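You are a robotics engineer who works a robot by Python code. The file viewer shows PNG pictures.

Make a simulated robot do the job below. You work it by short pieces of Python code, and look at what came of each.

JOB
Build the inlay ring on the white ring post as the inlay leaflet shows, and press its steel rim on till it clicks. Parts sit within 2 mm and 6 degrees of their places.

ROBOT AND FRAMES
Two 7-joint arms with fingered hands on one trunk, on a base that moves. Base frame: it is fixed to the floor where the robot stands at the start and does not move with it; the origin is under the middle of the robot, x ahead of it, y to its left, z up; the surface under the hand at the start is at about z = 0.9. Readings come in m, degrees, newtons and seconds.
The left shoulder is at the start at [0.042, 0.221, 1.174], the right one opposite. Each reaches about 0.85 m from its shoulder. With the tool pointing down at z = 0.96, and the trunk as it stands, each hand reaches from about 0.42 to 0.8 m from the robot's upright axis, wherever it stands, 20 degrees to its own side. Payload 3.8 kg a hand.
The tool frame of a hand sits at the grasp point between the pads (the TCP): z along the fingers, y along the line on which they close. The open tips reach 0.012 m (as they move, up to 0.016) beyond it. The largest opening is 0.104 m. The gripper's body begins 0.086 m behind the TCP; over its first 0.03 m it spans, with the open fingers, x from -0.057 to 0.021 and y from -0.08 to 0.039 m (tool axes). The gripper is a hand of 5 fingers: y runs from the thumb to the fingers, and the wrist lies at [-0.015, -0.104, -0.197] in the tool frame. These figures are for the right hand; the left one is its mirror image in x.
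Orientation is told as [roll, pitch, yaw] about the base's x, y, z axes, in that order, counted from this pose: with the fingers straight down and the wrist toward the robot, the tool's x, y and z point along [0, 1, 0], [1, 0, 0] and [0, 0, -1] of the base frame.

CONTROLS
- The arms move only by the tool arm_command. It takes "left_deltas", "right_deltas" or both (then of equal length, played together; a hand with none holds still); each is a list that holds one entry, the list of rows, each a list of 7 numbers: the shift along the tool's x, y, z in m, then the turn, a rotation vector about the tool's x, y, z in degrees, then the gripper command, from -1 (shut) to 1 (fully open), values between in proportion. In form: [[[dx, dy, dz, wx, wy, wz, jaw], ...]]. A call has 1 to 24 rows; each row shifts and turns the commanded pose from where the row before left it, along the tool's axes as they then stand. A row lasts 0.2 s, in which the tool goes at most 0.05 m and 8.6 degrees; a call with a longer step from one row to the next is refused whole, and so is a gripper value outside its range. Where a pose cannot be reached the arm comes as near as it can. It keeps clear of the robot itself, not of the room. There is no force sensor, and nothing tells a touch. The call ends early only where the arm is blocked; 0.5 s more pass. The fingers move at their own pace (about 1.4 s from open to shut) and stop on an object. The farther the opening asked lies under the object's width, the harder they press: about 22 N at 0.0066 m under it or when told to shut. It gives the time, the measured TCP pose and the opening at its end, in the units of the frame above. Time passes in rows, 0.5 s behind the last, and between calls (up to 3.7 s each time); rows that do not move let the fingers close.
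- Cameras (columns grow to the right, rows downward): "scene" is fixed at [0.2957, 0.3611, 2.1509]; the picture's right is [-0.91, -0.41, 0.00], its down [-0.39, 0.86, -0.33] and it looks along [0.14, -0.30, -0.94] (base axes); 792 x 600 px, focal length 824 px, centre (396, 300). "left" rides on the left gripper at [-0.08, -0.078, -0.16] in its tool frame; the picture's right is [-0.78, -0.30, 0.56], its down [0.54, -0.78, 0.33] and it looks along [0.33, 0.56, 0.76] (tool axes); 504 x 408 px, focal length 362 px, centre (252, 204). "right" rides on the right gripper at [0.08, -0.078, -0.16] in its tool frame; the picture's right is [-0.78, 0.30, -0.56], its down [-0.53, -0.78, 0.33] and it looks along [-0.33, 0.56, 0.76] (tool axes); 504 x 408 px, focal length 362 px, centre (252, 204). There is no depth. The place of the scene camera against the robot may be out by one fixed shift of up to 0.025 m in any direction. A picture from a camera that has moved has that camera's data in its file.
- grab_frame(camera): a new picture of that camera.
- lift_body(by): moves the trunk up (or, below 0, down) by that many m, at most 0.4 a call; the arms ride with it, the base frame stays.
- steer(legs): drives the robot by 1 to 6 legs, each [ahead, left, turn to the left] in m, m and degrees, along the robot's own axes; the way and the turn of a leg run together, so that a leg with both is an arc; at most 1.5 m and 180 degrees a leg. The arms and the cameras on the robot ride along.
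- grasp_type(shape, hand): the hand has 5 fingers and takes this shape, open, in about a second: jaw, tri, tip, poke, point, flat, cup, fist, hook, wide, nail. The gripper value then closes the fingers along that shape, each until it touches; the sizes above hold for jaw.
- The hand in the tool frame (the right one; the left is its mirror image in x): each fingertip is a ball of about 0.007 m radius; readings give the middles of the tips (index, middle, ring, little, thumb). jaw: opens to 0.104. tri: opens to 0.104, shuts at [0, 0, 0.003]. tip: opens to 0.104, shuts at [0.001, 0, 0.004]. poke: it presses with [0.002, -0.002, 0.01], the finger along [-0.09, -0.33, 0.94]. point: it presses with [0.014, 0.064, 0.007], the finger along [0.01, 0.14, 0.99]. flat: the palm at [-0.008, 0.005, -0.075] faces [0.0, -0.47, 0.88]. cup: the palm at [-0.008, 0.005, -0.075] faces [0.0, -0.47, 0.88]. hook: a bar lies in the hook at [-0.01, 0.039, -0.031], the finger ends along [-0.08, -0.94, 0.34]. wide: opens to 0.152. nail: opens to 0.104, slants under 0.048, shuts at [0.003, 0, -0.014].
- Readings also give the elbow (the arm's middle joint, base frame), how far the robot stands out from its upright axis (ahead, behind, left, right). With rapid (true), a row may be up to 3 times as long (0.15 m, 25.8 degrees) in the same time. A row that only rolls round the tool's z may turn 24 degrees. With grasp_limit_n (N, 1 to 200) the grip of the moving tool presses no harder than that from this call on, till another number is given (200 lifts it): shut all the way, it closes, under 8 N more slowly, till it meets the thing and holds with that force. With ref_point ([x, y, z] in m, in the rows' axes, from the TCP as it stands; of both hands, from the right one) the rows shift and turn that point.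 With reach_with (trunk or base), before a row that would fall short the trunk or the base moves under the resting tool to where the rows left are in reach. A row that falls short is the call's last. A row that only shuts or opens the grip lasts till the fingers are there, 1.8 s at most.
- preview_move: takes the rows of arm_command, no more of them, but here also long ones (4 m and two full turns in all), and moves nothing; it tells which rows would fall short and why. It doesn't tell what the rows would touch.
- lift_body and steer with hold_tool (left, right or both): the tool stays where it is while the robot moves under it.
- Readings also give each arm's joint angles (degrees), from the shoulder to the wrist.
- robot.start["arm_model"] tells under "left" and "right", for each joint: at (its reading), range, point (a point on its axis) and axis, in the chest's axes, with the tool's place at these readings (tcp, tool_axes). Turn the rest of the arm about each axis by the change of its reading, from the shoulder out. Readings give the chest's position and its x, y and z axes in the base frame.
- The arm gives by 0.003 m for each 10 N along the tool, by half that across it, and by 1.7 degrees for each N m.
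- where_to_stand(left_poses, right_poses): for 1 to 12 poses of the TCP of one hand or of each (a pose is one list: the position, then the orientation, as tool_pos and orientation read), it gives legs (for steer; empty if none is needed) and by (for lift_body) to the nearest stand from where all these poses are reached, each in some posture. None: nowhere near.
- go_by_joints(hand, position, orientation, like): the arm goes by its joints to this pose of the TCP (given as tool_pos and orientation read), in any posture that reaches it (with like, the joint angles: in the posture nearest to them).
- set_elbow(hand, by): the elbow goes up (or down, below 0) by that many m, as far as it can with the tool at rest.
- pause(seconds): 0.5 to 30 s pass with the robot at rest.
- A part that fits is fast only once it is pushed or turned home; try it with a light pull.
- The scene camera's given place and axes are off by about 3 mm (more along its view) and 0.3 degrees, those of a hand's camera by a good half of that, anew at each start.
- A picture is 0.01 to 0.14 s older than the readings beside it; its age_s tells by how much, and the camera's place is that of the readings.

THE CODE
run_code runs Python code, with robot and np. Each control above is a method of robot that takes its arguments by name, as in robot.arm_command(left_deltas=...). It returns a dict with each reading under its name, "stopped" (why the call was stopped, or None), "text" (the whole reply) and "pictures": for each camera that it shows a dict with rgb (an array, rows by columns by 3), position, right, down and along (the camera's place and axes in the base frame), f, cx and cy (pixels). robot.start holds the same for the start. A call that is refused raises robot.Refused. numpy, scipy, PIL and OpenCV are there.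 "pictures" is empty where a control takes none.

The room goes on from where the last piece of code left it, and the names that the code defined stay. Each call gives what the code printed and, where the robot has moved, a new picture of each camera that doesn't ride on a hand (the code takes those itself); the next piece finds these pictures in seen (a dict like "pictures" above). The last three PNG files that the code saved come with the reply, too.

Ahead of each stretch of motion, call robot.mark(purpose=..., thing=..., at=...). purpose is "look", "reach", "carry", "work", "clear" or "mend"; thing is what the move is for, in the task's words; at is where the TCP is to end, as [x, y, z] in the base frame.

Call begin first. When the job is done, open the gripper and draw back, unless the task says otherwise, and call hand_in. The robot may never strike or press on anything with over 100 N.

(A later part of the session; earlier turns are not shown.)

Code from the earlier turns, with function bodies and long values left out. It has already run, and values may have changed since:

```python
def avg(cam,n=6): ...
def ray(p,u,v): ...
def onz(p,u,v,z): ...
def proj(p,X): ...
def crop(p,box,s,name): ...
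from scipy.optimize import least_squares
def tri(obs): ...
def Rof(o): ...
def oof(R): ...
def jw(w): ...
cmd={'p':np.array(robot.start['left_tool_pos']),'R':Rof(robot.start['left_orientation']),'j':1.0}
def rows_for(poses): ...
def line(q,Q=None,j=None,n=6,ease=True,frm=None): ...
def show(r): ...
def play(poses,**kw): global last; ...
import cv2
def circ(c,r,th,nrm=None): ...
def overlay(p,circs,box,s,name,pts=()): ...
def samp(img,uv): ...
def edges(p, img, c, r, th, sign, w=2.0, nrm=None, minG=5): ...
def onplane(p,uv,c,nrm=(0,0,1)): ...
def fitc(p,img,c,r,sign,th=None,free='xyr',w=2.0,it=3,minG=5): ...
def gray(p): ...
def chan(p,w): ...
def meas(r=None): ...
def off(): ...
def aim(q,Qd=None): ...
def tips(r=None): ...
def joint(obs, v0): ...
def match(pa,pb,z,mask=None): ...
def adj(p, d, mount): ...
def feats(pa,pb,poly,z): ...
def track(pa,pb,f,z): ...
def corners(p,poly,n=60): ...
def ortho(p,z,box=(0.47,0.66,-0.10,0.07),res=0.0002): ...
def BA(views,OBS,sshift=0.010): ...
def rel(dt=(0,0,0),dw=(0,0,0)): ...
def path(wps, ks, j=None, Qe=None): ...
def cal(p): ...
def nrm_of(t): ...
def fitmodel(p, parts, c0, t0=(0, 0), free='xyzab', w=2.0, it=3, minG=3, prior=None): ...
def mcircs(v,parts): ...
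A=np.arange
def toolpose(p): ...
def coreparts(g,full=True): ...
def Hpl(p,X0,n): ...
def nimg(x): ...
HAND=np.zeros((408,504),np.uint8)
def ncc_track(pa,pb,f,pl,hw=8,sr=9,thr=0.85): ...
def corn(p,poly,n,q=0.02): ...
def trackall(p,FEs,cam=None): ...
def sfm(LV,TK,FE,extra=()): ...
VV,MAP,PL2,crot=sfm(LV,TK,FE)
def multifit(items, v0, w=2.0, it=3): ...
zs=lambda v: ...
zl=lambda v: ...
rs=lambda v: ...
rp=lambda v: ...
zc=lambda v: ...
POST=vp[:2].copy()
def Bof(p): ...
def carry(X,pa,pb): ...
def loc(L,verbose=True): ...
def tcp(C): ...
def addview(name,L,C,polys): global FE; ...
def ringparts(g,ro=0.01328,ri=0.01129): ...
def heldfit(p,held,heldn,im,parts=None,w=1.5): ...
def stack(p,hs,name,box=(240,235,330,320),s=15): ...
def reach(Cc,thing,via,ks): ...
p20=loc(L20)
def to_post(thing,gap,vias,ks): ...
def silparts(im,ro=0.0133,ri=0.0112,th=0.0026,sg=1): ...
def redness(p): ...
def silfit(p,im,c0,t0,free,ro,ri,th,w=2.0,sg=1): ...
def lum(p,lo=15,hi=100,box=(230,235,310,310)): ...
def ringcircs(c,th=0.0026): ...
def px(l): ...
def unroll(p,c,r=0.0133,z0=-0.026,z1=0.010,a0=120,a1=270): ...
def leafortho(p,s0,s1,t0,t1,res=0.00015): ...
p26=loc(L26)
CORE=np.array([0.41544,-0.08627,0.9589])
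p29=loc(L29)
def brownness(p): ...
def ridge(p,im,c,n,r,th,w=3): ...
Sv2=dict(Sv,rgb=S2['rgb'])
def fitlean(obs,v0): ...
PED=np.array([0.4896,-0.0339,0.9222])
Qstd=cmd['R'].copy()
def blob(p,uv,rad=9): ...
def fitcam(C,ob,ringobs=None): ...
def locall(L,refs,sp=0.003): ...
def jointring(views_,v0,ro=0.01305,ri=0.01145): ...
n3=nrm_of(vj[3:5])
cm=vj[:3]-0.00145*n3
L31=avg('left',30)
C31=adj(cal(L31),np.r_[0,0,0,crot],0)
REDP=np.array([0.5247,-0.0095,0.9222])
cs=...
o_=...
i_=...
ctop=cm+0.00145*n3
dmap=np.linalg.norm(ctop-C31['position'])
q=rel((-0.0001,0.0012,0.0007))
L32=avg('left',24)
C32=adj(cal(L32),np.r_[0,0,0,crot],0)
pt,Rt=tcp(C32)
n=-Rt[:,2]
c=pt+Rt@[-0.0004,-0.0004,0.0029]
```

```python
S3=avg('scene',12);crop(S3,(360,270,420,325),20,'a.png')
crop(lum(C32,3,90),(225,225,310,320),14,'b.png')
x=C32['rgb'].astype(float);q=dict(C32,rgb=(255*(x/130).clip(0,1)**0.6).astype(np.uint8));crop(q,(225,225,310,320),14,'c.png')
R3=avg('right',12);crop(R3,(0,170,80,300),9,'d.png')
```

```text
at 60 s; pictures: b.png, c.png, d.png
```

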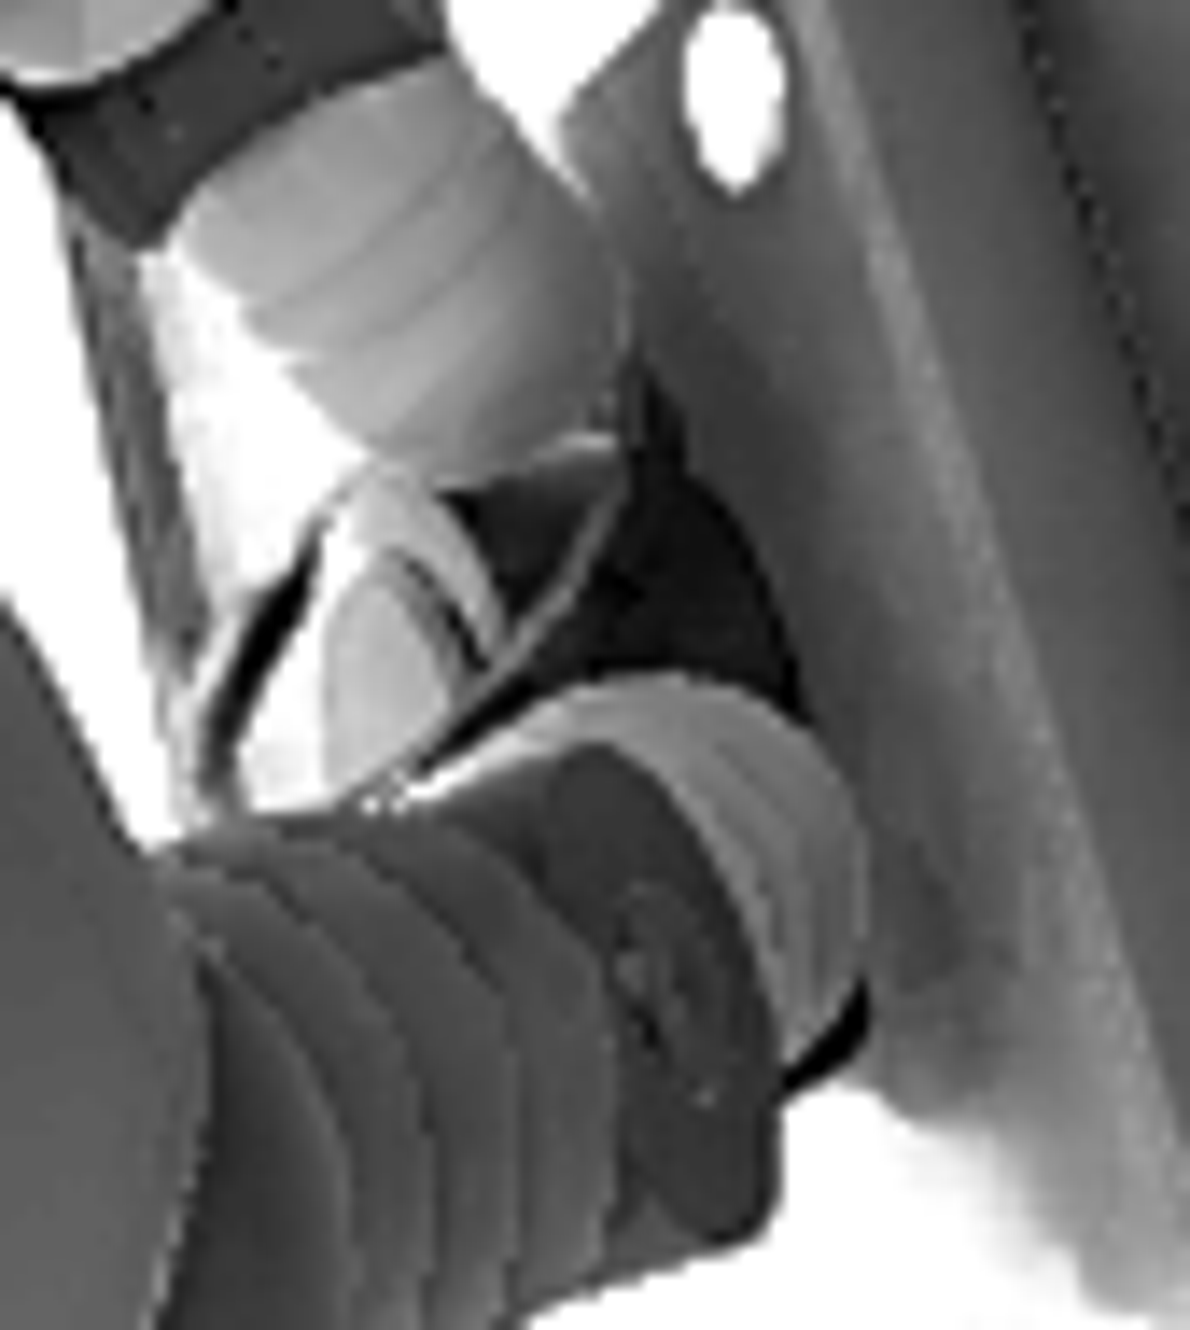

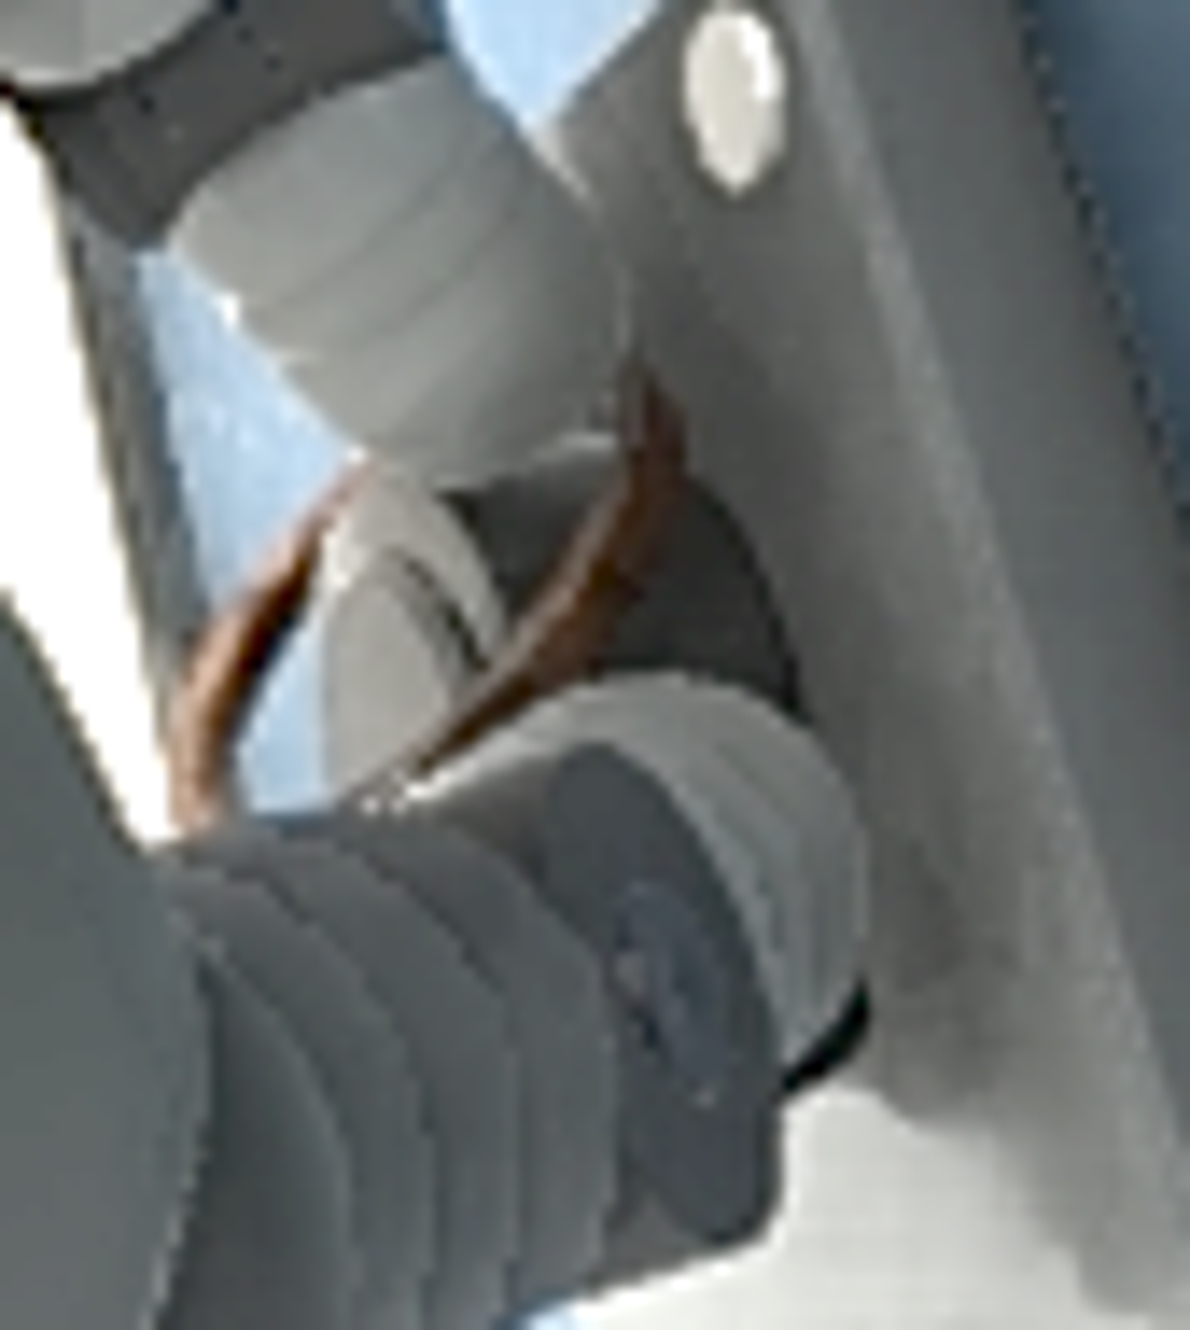

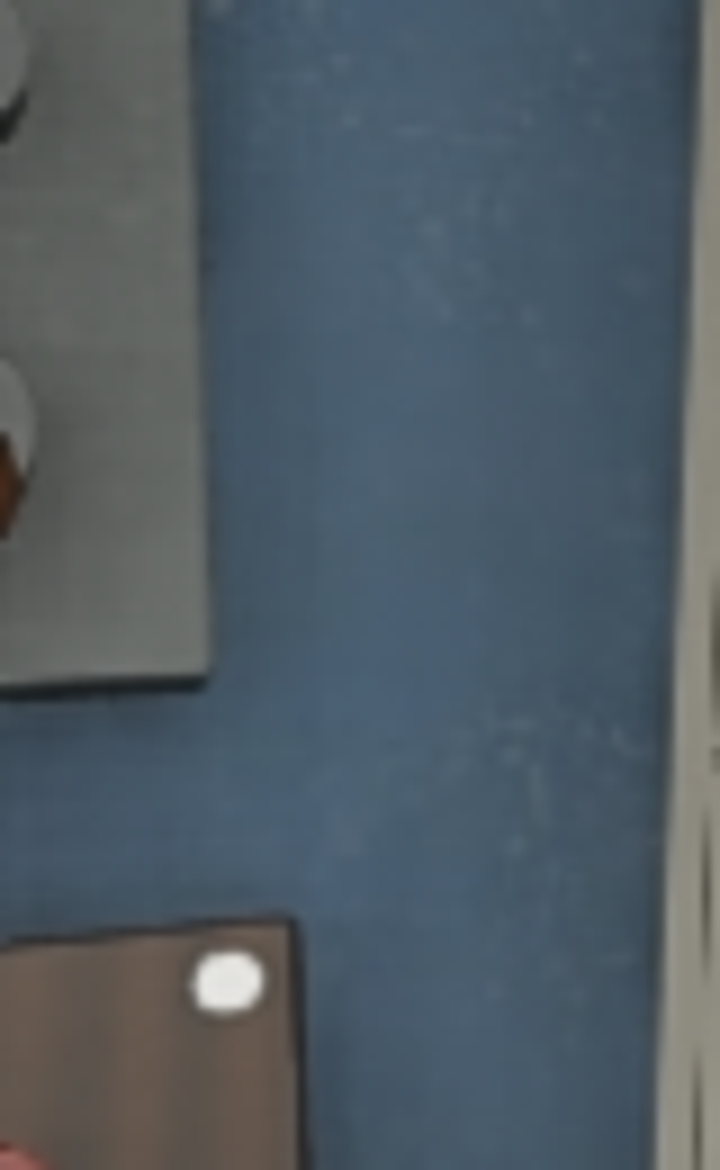

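```python
m_=np.array([(350,485),(295,555),(232,622),(195,690),(182,770),(195,825),(630,380),(625,470),(592,532),(550,605),(482,678),(420,738),(370,792)])/14+[225,225]
pt,Rt=tcp(C32);th_=np.radians(A(0,360,1.))
sol=[]
for nt in ((0,0.7,-0.7),(0.5,0.5,-0.7),(-0.5,0.8,-0.3),(0.7,0.7,0),(-0.7,-0.7,-0.1),(0.9,0.3,-0.3)):
    def f(u):
        n=u[3:]/np.linalg.norm(u[3:]);uv=proj(C32,circ(pt+Rt@u[:3],0.01227,th_,Rt@n))
        return np.r_[np.linalg.norm(m_[:,None]-uv[None],axis=2).min(1)/0.5,np.linalg.norm(u[3:])-1,(u[2]-0.002)/0.004]
    s=least_squares(f,[0,0.002,0.002,*nt],x_scale=[1e-3]*3+[.05]*3,diff_step=None);n=s.x[3:]/np.linalg.norm(s.x[3:])
    X=circ(pt+Rt@s.x[:3],0.01227,th_,Rt@n)
    print(round(s.cost,2),(s.x[:3]*1000).round(1),n.round(2),'base c',(pt+Rt@s.x[:3]).round(4),'n',(Rt@n).round(2),'low',X[X[:,2].argmin()].round(4),'high',X[X[:,2].argmax()].round(4));sol.append((s.cost,s.x))
print(tips()[1],PED)
u=min(sol,key=lambda a:a[0])[1];n=Rt@u[3:]/np.linalg.norm(u[3:]);cr=pt+Rt@u[:3]
overlay(q,[(cr,0.01227,n)],(225,225,310,320),12,'c.png');overlay(dict(Sv2,rgb=S3['rgb']),[(cr,0.01227,n),(PED,0.0118)],(365,275,410,320),22,'a.png')
```

```text
2.88 [4.7 5.9 4.5] [ 0.08  0.6  -0.8 ] base c [ 0.4827 -0.0324  0.9234] n [-0.74 -0.15  0.66] low [ 0.4748 -0.0341  0.9141] high [ 0.4906 -0.0307  0.9326]
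2.83 [4.5 5.8 4.1] [ 0.08  0.6  -0.8 ] base c [ 0.4825 -0.032   0.9235] n [-0.74 -0.15  0.66] low [ 0.4746 -0.0337  0.9143] high [ 0.4905 -0.0303  0.9327]
2.83 [4.5 5.8 4.1] [ 0.08  0.6  -0.8 ] base c [ 0.4825 -0.032   0.9235] n [-0.74 -0.15  0.66] low [ 0.4746 -0.0337  0.9143] high [ 0.4905 -0.0303  0.9327]
3.0 [3.8 5.  3.6] [ 0.4   0.89 -0.2 ] base c [ 0.4824 -0.0308  0.9236] n [-0.47 -0.79  0.39] low [ 0.4799 -0.035   0.9123] high [ 0.485  -0.0267  0.9349]
3.0 [3.8 5.  3.5] [-0.4  -0.89  0.2 ] base c [ 0.4824 -0.0308  0.9236] n [ 0.47  0.79 -0.39] low [ 0.4799 -0.0349  0.9123] high [ 0.4849 -0.0267  0.9349]
3.1 [3.9 5.  3.5] [ 0.4   0.89 -0.2 ] base c [ 0.4825 -0.0309  0.9236] n [-0.47 -0.79  0.4 ] low [ 0.4801 -0.0351  0.9124] high [ 0.4849 -0.0266  0.9349]
[[ 0.47276935 -0.0355604   0.9180862 ]
 [ 0.4888427  -0.01788416  0.918763  ]] [ 0.4896 -0.0339  0.9222]
at 60 s; pictures: c.png, a.png
```

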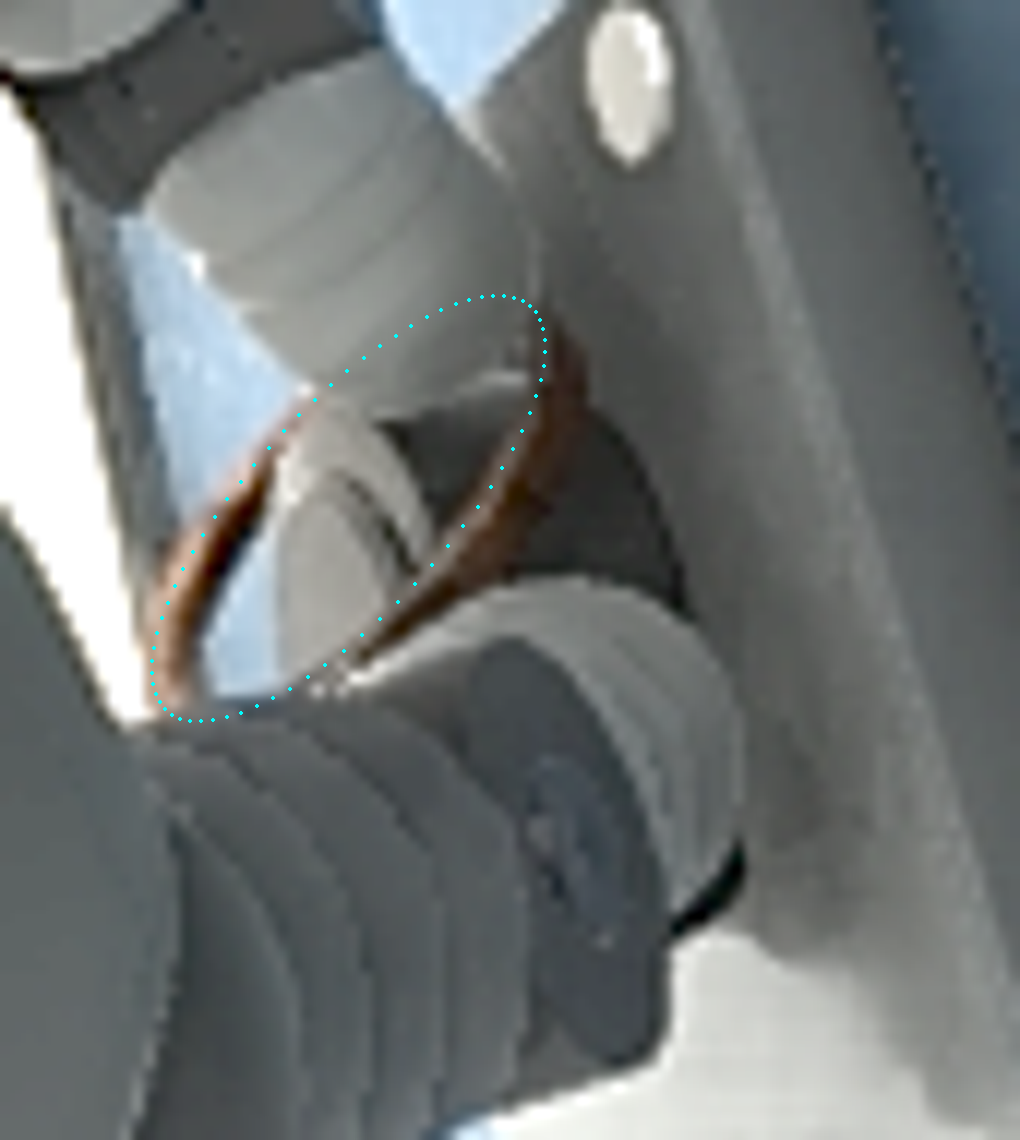

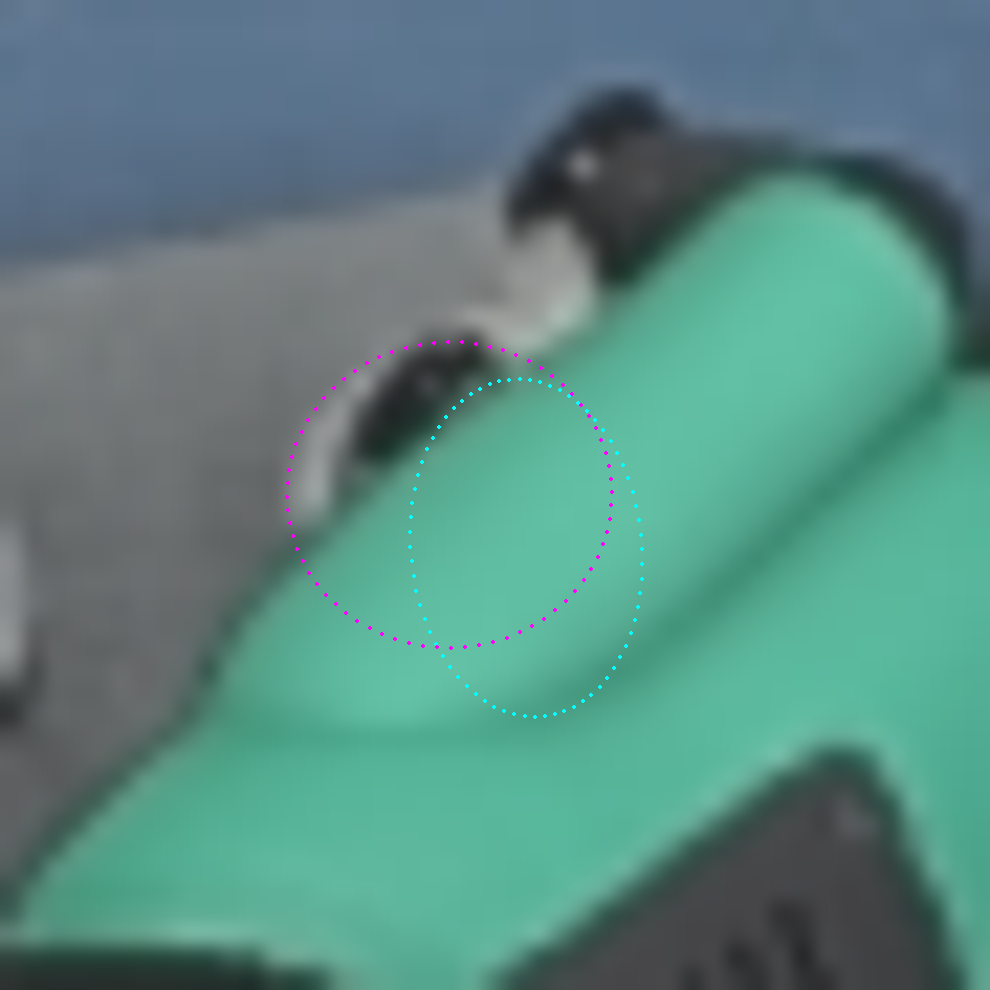

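```python
p0=cmd['p'].copy()
r=play([(p0,cmd['R'],jw(0.019)),(p0,cmd['R'],jw(0.025)),(p0,cmd['R'],jw(0.032)),(p0,cmd['R'],jw(0.040))])
L33=avg('left',24);C33=adj(cal(L33),np.r_[0,0,0,crot],0);print(tips())
def gam(p,top=130): return dict(p,rgb=(255*(p['rgb']/top).clip(0,1)**0.6).astype(np.uint8))
crop(gam(C33),(215,215,335,335),11,'a.png')
```

```text
stopped None t 62.2 pos [0.4802, -0.0253, 0.9215] ori [39.4, 1.1, -132.5] w 0.0367 | cmd [ 0.4825 -0.0273  0.9247] [  39.58    1.3  -132.26]
(array([[-0.0003,  0.0273,  0.0039],
       [ 0.0005, -0.0274,  0.0029]]), array([[ 0.46345552, -0.04689439,  0.91777242],
       [ 0.50037469, -0.0065797 ,  0.9201028 ]]))
at 62 s; pictures: scene, a.png
```

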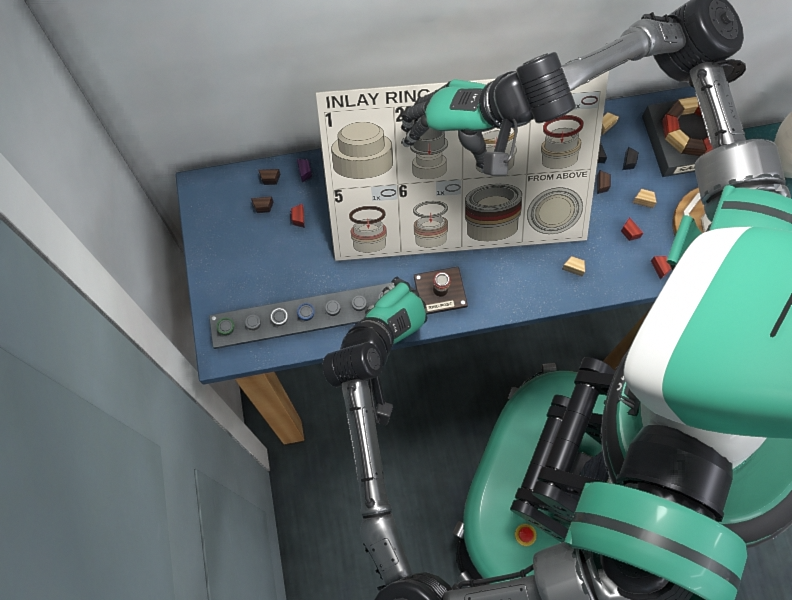

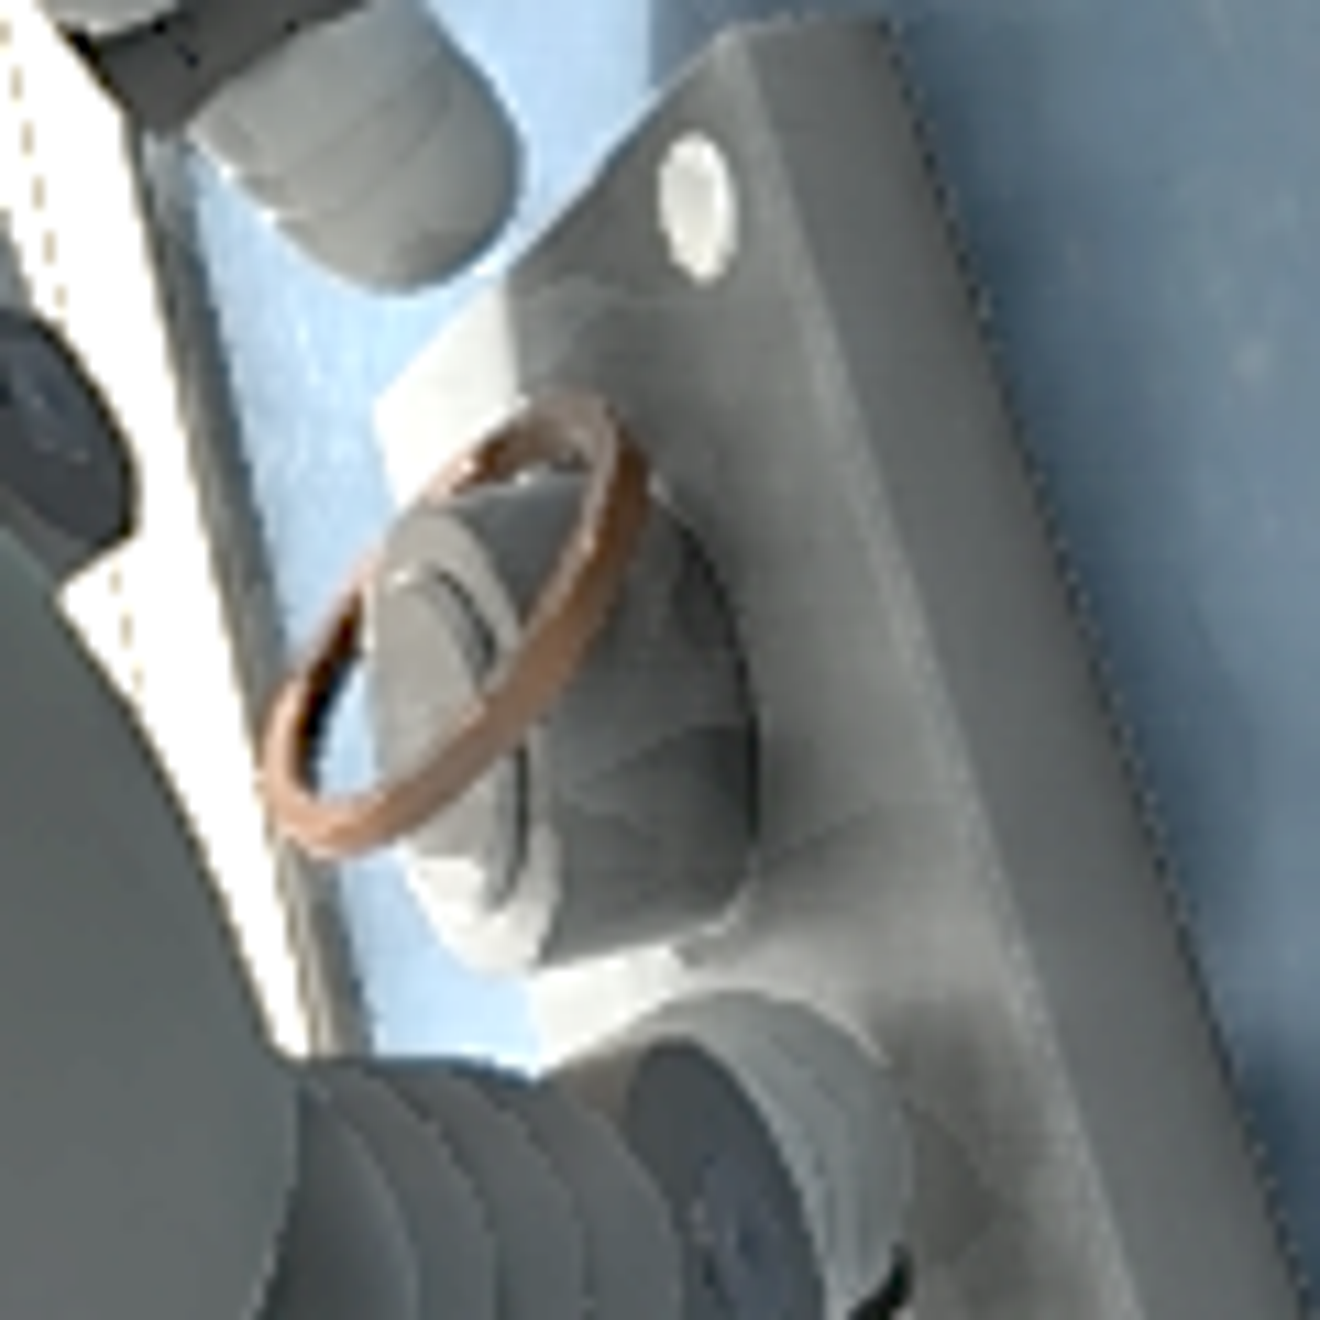

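```python
def relloc(pa,Cb,sets,verbose=True):
    ob=[]
    for pl,poly,n in sets:
        U=corn(pa,poly,n);g,ok=ncc_track(pa,Cb,U,PL2[pl],thr=0.85)
        ob+=list(zip(onplane(pa,U[ok],*PL2[pl]),g[ok]))
    X=np.array([o[0] for o in ob]);U=np.array([o[1] for o in ob]);sig=np.array([0.003]*3+[0.0008]*3)
    s=least_squares(lambda d:np.r_[((proj(adj(Cb,d,0),X)-U)/0.15).ravel(),d/sig],np.zeros(6),x_scale=1e-3,loss='soft_l1')
    Cn=adj(Cb,s.x,0)
    if verbose: print(len(X),round(np.median(np.abs(s.fun))*.15,3),((Cn['position']-Cb['position'])*1000).round(2),np.degrees(s.x[3:]).round(2))
    return Cn
PL2['tray']=(np.array([0,0,0.9095]),np.array([0,0,1.]))
sets=[('leaf',[[15,70],[175,15],[195,115],[130,115],[15,190]],50),('plate',[[235,70],[262,70],[280,165],[250,165]],10),('tray',[[270,215],[295,215],[295,245],[270,245]],3),('table',[[200,15],[270,15],[275,60],[215,60]],10)]
p31=C31
p32=relloc(p31,C32,sets);p33=relloc(p31,C33,sets)
pt1,Rt1=tcp(p31);ringmid31=pt1+Rt1@np.array([-0.0005,0.0009,0.0051])
for p in (p32,p33):
    pt,Rt=tcp(p);print('old ring mid in tool',(Rt.T@(ringmid31-pt)*1000).round(2),'true-cmd',pt-cmd['p'])
del PL2['tray']
crop(gam(C33),(230,240,290,310),18,'a.png');crop(lum(C33,3,110),(230,240,290,310),18,'b.png')
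R3=avg('right',12);crop(R3,(0,200,30,240),20,'d.png')
```

```text
Traceback (most recent call last):
  File "code70", line 14, in <module>
    p32=relloc(p31,C32,sets);p33=relloc(p31,C33,sets)
  File "code70", line 4, in relloc
    U=corn(pa,poly,n);g,ok=ncc_track(pa,Cb,U,PL2[pl],thr=0.85)
  File "code24", line 26, in corn
    return cv2.goodFeaturesToTrack(nimg(gray(p)),n,q,9,mask=m,blockSize=7)[:,0].astype(float)+.5
           ~~~~~~~~~~~~~~~~~~~~~~~~~~~~~~~~~~~~~~~~~~~~~~~~~~~~~~~~~~~~~~~^^^^^
TypeError: 'NoneType' object is not subscriptable
at 62 s; pictures: none, as the robot has not moved
```

```python
del PL2['tray']
sets=[s_ for s_ in sets if s_[0]!='tray']
p32=relloc(p31,C32,sets);p33=relloc(p31,C33,sets)
pt1,Rt1=tcp(p31);ringmid31=pt1+Rt1@np.array([-0.0005,0.0009,0.0051])
for p in (p32,p33):
    pt,Rt=tcp(p);print('old ring mid in tool',(Rt.T@(ringmid31-pt)*1000).round(2),'true-cmd',pt-cmd['p'])
crop(gam(C33),(230,240,290,310),18,'a.png');crop(lum(C33,3,110),(230,240,290,310),18,'b.png')
R3=avg('right',12);crop(R3,(0,200,30,240),20,'d.png')
```

```text
Traceback (most recent call last):
  File "code71", line 3, in <module>
    p32=relloc(p31,C32,sets);p33=relloc(p31,C33,sets)
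  File "code70", line 4, in relloc
    U=corn(pa,poly,n);g,ok=ncc_track(pa,Cb,U,PL2[pl],thr=0.85)
  File "code24", line 26, in corn
    return cv2.goodFeaturesToTrack(nimg(gray(p)),n,q,9,mask=m,blockSize=7)[:,0].astype(float)+.5
           ~~~~~~~~~~~~~~~~~~~~~~~~~~~~~~~~~~~~~~~~~~~~~~~~~~~~~~~~~~~~~~~^^^^^
TypeError: 'NoneType' object is not subscriptable
at 62 s; pictures: none, as the robot has not moved
```

```python
def corn(p,poly,n,q=0.02):
    m=np.zeros((408,504),np.uint8);cv2.fillPoly(m,[np.array(poly,np.int32)],255);m[cv2.dilate(HAND,np.ones((15,15)))>0]=0
    c=cv2.goodFeaturesToTrack(nimg(gray(p)),n,q,9,mask=m,blockSize=7)
    return np.zeros((0,2)) if c is None else c[:,0].astype(float)+.5
print([len(corn(p31,s_[1],s_[2])) for s_ in sets])
sets=[s_ for s_ in sets if len(corn(p31,s_[1],s_[2]))]
p32=relloc(p31,C32,sets);p33=relloc(p31,C33,sets)
pt1,Rt1=tcp(p31);ringmid31=pt1+Rt1@np.array([-0.0005,0.0009,0.0051])
for p in (p32,p33):
    pt,Rt=tcp(p);print('old ring mid in tool',(Rt.T@(ringmid31-pt)*1000).round(2),'true-cmd',pt-cmd['p'])
crop(gam(C33),(230,240,290,310),18,'a.png');crop(lum(C33,3,110),(230,240,290,310),18,'b.png')
R3=avg('right',12);crop(R3,(0,200,30,240),20,'d.png')
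```

```text
[14, 9, 0]
22 0.062 [-0.65  0.02 -0.35] [0.1  0.08 0.12]
22 0.085 [-1.17 -0.85  0.57] [-0.04  0.08 -0.11]
old ring mid in tool [1.3  0.69 5.06] true-cmd [-0.00148279  0.00362448 -0.00133022]
old ring mid in tool [ 0.99 -0.74  4.73] true-cmd [-0.00211259  0.00227157 -0.00141298]
at 62 s; pictures: a.png, b.png, d.png
```

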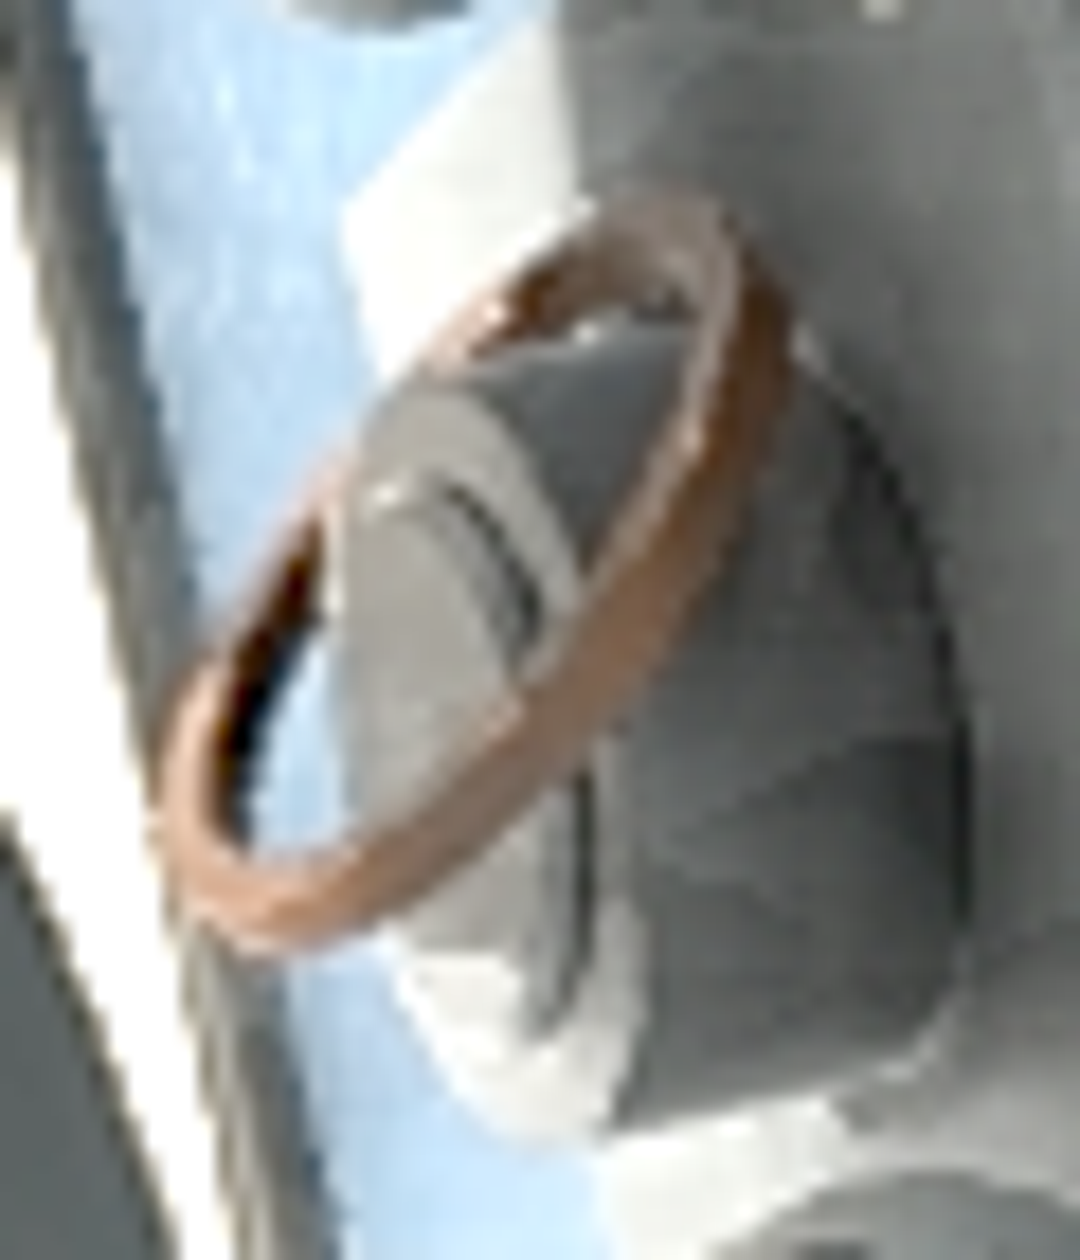

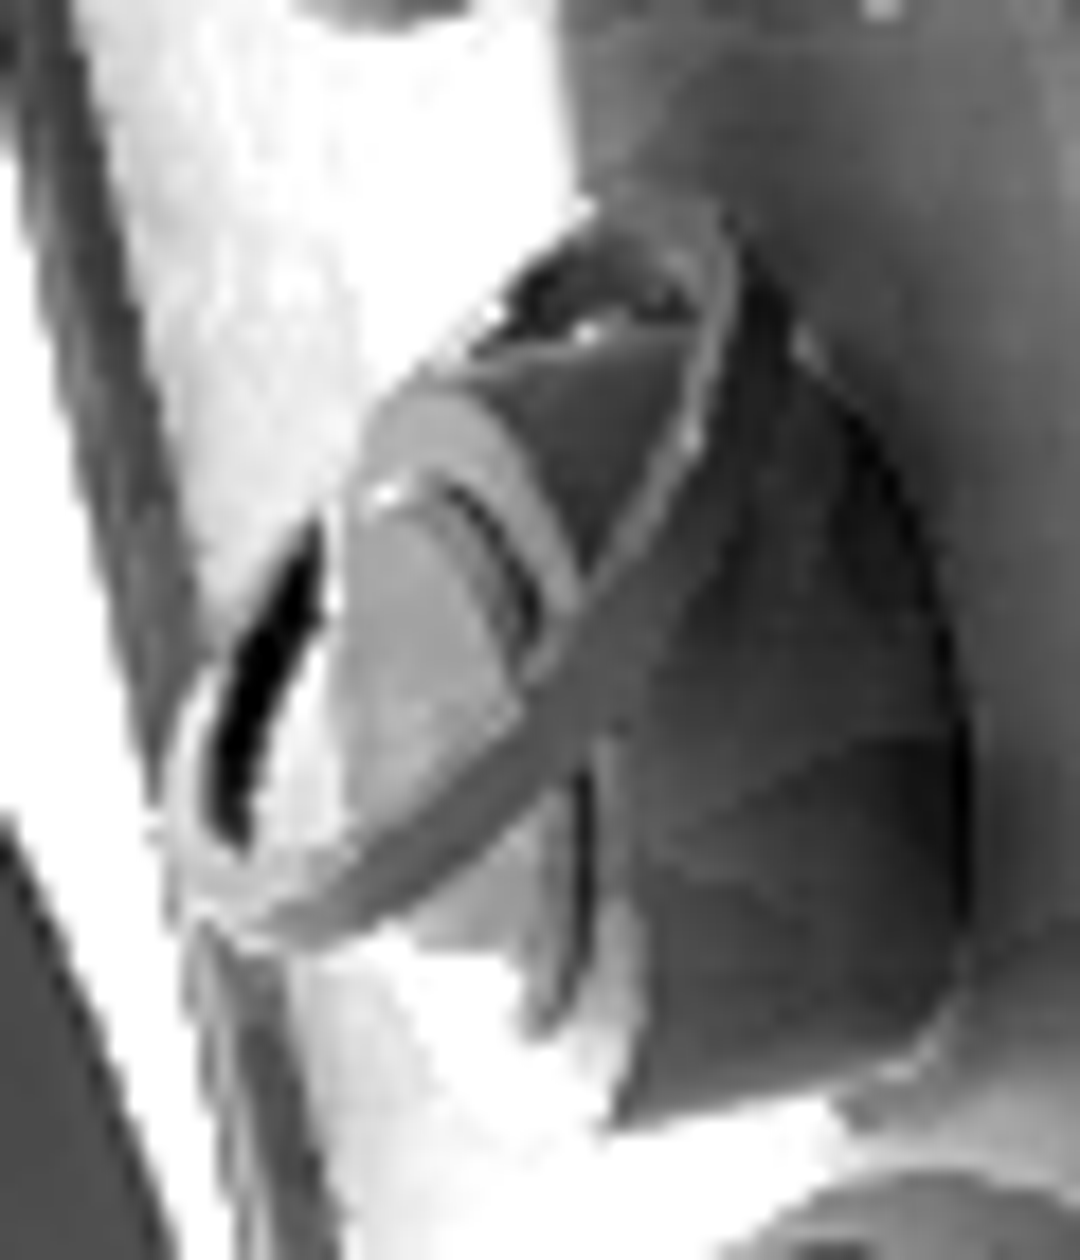

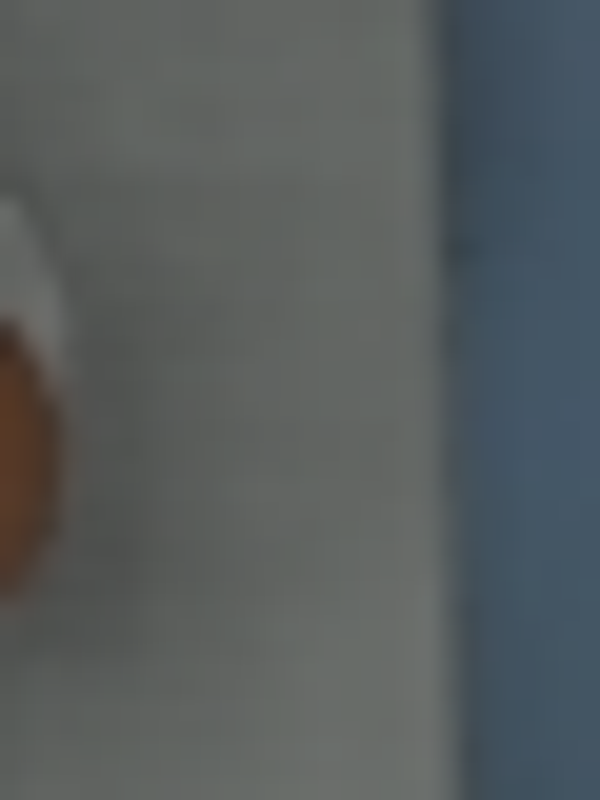

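```python
m_=np.array([(640,210),(560,255),(480,335),(330,490),(250,620),(195,720),(185,830),(230,885),(310,870),(420,800),(520,700),(590,590),(660,480),(705,380),(725,290),(700,220)])/18+[230,240]
def fitmid(p,m_,c0,n0,zp=None):
    def f(u):
        n=u[3:]/np.linalg.norm(u[3:]);uv=proj(p,circ(u[:3],0.01227,th_,n))
        return np.r_[np.linalg.norm(m_[:,None]-uv[None],axis=2).min(1)/0.5,np.linalg.norm(u[3:])-1,(u[:3]-c0)/0.003]
    s=least_squares(f,[*c0,*n0],x_scale=[1e-3]*3+[.05]*3);return s.x[:3],s.x[3:]/np.linalg.norm(s.x[3:]),s.cost
c_,n_,e=fitmid(p33,m_,np.array([0.482,-0.035,0.9225]),[-0.7,-0.15,0.7]);print(c_.round(4),n_.round(3),e,np.degrees(np.arccos(n_[2])))
u_=-np.r_[n_[:2],0];u_/=np.linalg.norm(u_)
Rs=tcp(p29)[1];IDX=np.array([0.0,0.0275,0.004])
start=np.r_[PED[:2],0.9305]-0.012*u_
q=start+[0,0,0.016]-Rs@IDX-np.array([-0.0012,0.0022,-0.001]);print(u_,q)
robot.mark(purpose="mend",thing="brown inlay ring",at=(start-Rs@IDX).round(4).tolist())
p0=cmd['p'].copy();b1=p0-cmd['R'][:,2]*0.024
ps=line(b1,n=3)
sv=dict(cmd);cmd['p']=b1
ps+=path([[0.464,-0.015,0.960],q],[7,14],Qe=Qstd);cmd.update(sv)
r=play(ps)
L34=avg('left',24);p34=loc(L34);pt,Rt=tcp(p34);print('true-cmd',pt-cmd['p'],tips()[0])
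crop(gam(p34),(200,180,340,300),10,'a.png');crop(p34,(0,0,504,408),2,'b.png')
```

```text
[ 0.4826 -0.0326  0.9225] [-0.676 -0.195  0.711] 2.987794083845628 44.69657841387793
[ 0.96099469  0.2765668  -0.        ] [ 0.45974785 -0.02004491  0.95148622]
stopped None t 66.0 pos [0.4577, -0.0187, 0.9491] ori [0.0, -0.1, -44.5] w 0.0368 | cmd [ 0.4597 -0.02    0.9515] [  0.1  -0.3 -44.8]
loc n 71 med px 0.052 shift [ 0.74 -0.43 -1.24] rot [-0.01  -0.046  0.077]
true-cmd [-0.00177595  0.00222265 -0.00162959] [[-0.0003  0.0273  0.0039]
 [ 0.0005 -0.0274  0.0029]]
at 66 s; pictures: scene, a.png, b.png
```

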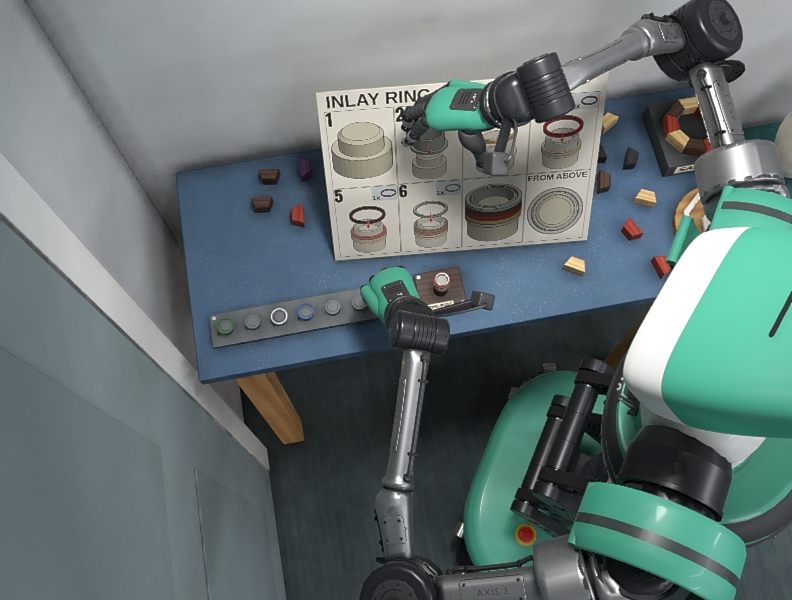

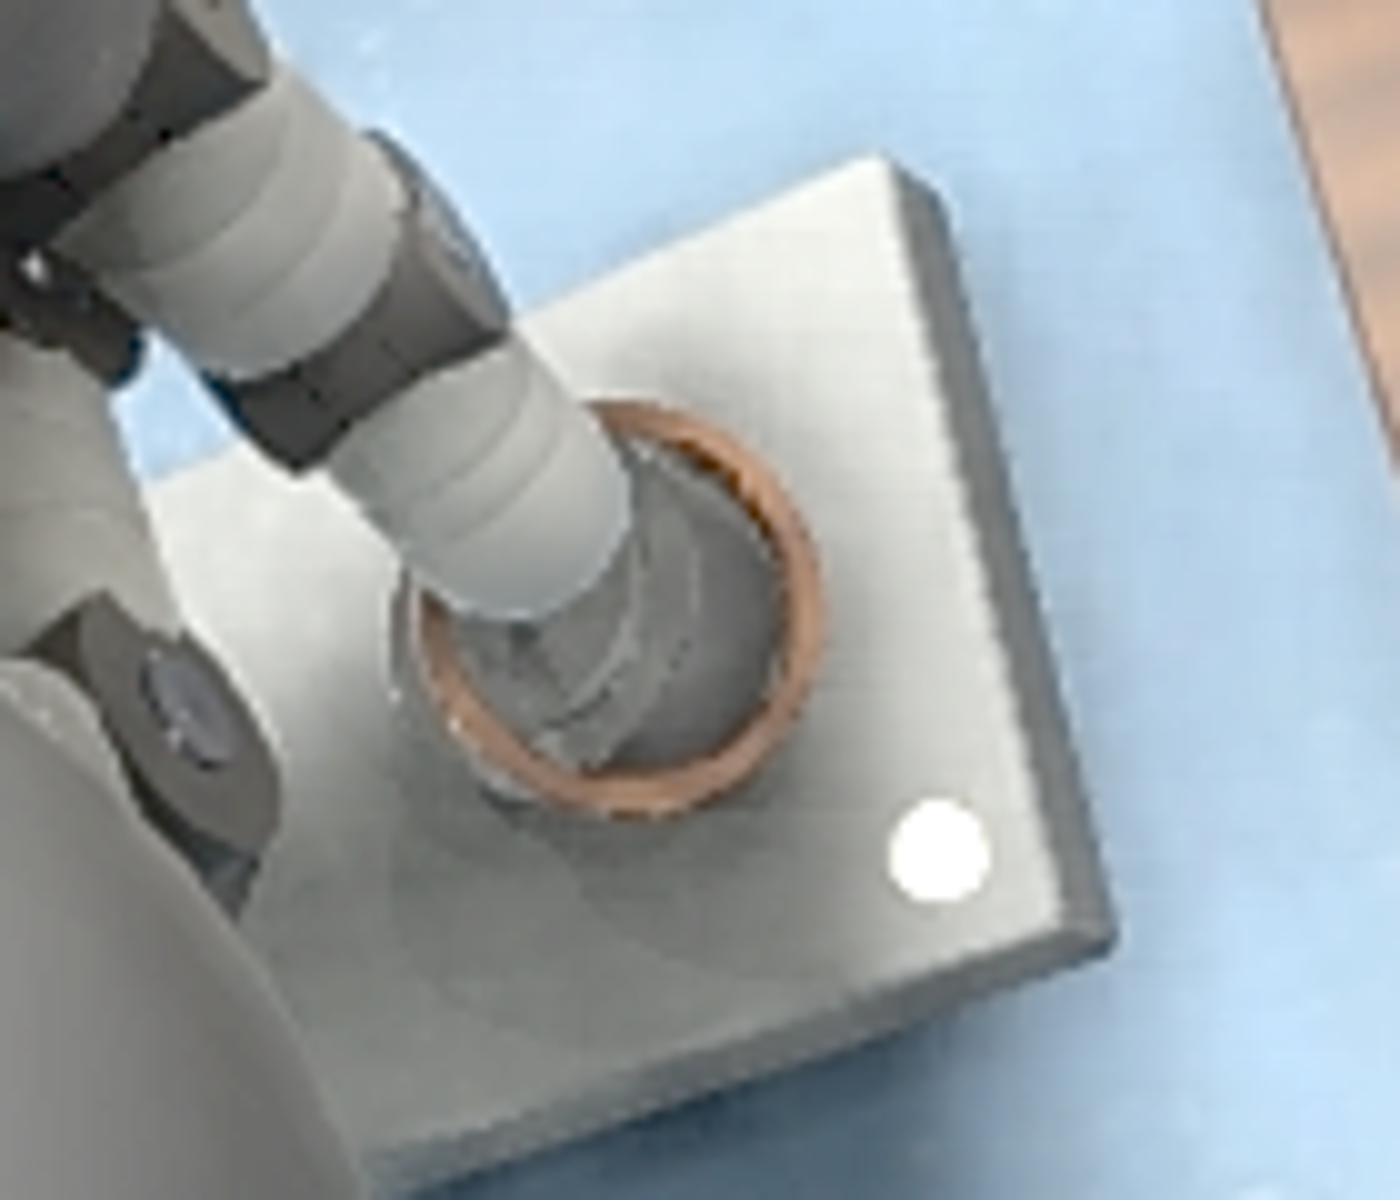

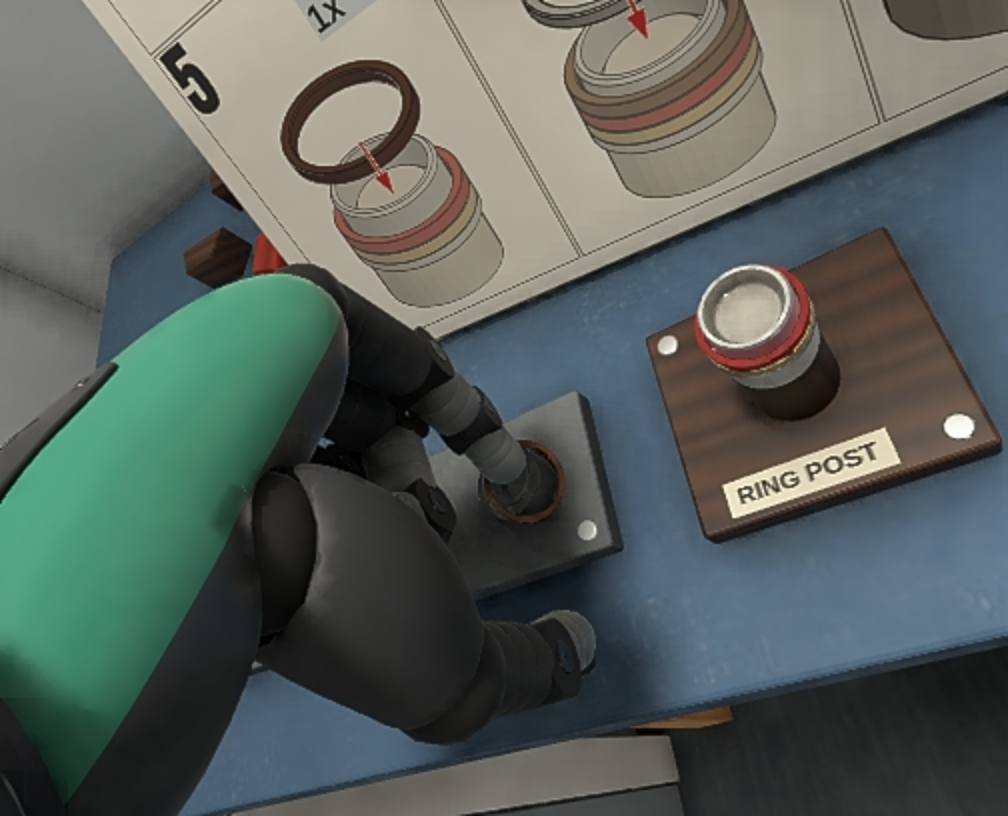

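```python
m2=np.array([(620,414),(690,432),(760,487),(800,560),(807,630),(780,715),(720,775),(640,797),(560,785),(490,745),(440,670),(425,600)])/10+[200,180]
def f(u):
    n=u[3:6]/np.linalg.norm(u[3:6]);q33=dict(p33,position=p33['position']+u[6:9]);o=[]
    for p,m in ((q33,m_),(p34,m2)):
        uv=proj(p,circ(u[:3],0.01227,np.radians(A(0,360,.25)),n));o.append(np.linalg.norm(m[:,None]-uv[None],axis=2).min(1)/0.4)
    return np.r_[np.concatenate(o),np.linalg.norm(u[3:6])-1,u[6:9]/0.001]
s=least_squares(f,[*c_,*n_,0,0,0],x_scale=[1e-3]*3+[.05]*3+[1e-3]*3);c_=s.x[:3];n_=s.x[3:6]/np.linalg.norm(s.x[3:6]);print(c_.round(4),n_.round(3),s.x[6:].round(4),s.cost)
print('offset from peg',(c_-PED).round(4))
# pedestal and peg circles from two earlier views
g=gray(p29)
items=[(p29,g,lambda v:v[2],lambda v:v[3],-1,A(95,290,3.)),(p29,g,lambda v:v[4],lambda v:v[5],1,A(130,200,3.))]
print(fitc(p29,g,PED,0.0118,-1,th=np.r_[A(110,205,3.),A(230,300,3.)],free='zr',w=1.5,minG=2)[0].round(5))
print('peg top',fitc(p26,gray(p26),PED+[0,0,0.0015],0.008,-1,free='xyr',w=2,minG=2)[0].round(5),fitc(p26,gray(p26),PED+[0,0,0.0015],0.008,-1,free='zr',w=2,minG=2)[0].round(5))
print('peg top',fitc(p20,gray(p20),REDP+[0,0,0.0015],0.008,-1,free='zr',w=2,minG=2)[0].round(5))
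pt,Rt=tcp(p34);ix=pt+Rt@IDX;print('index',ix.round(4),proj(p34,ix))
overlay(gam(p34),[(c_,0.01227,n_),(PED,0.0118),(PED+[0,0,0.0015],0.0083),(ix,0.007,ix-p34['position'])],(225,205,300,275),16,'a.png')
```

```text
[ 0.4831 -0.0357  0.9225] [-0.676 -0.188  0.713] [-0.0003 -0.0013  0.0007] 7.106435398878534
offset from peg [-0.0065 -0.0018  0.0003]
[ 0.4896  -0.0339   0.92218  0.01195]
peg top [ 0.48922 -0.03392  0.9237   0.00826] [ 0.4896  -0.0339   0.92303  0.00837]
peg top [ 0.5247  -0.0095   0.92318  0.00844]
index [ 0.4776 -0.0371  0.9459] [248.4232434  230.06998576]
at 66 s; pictures: a.png
```

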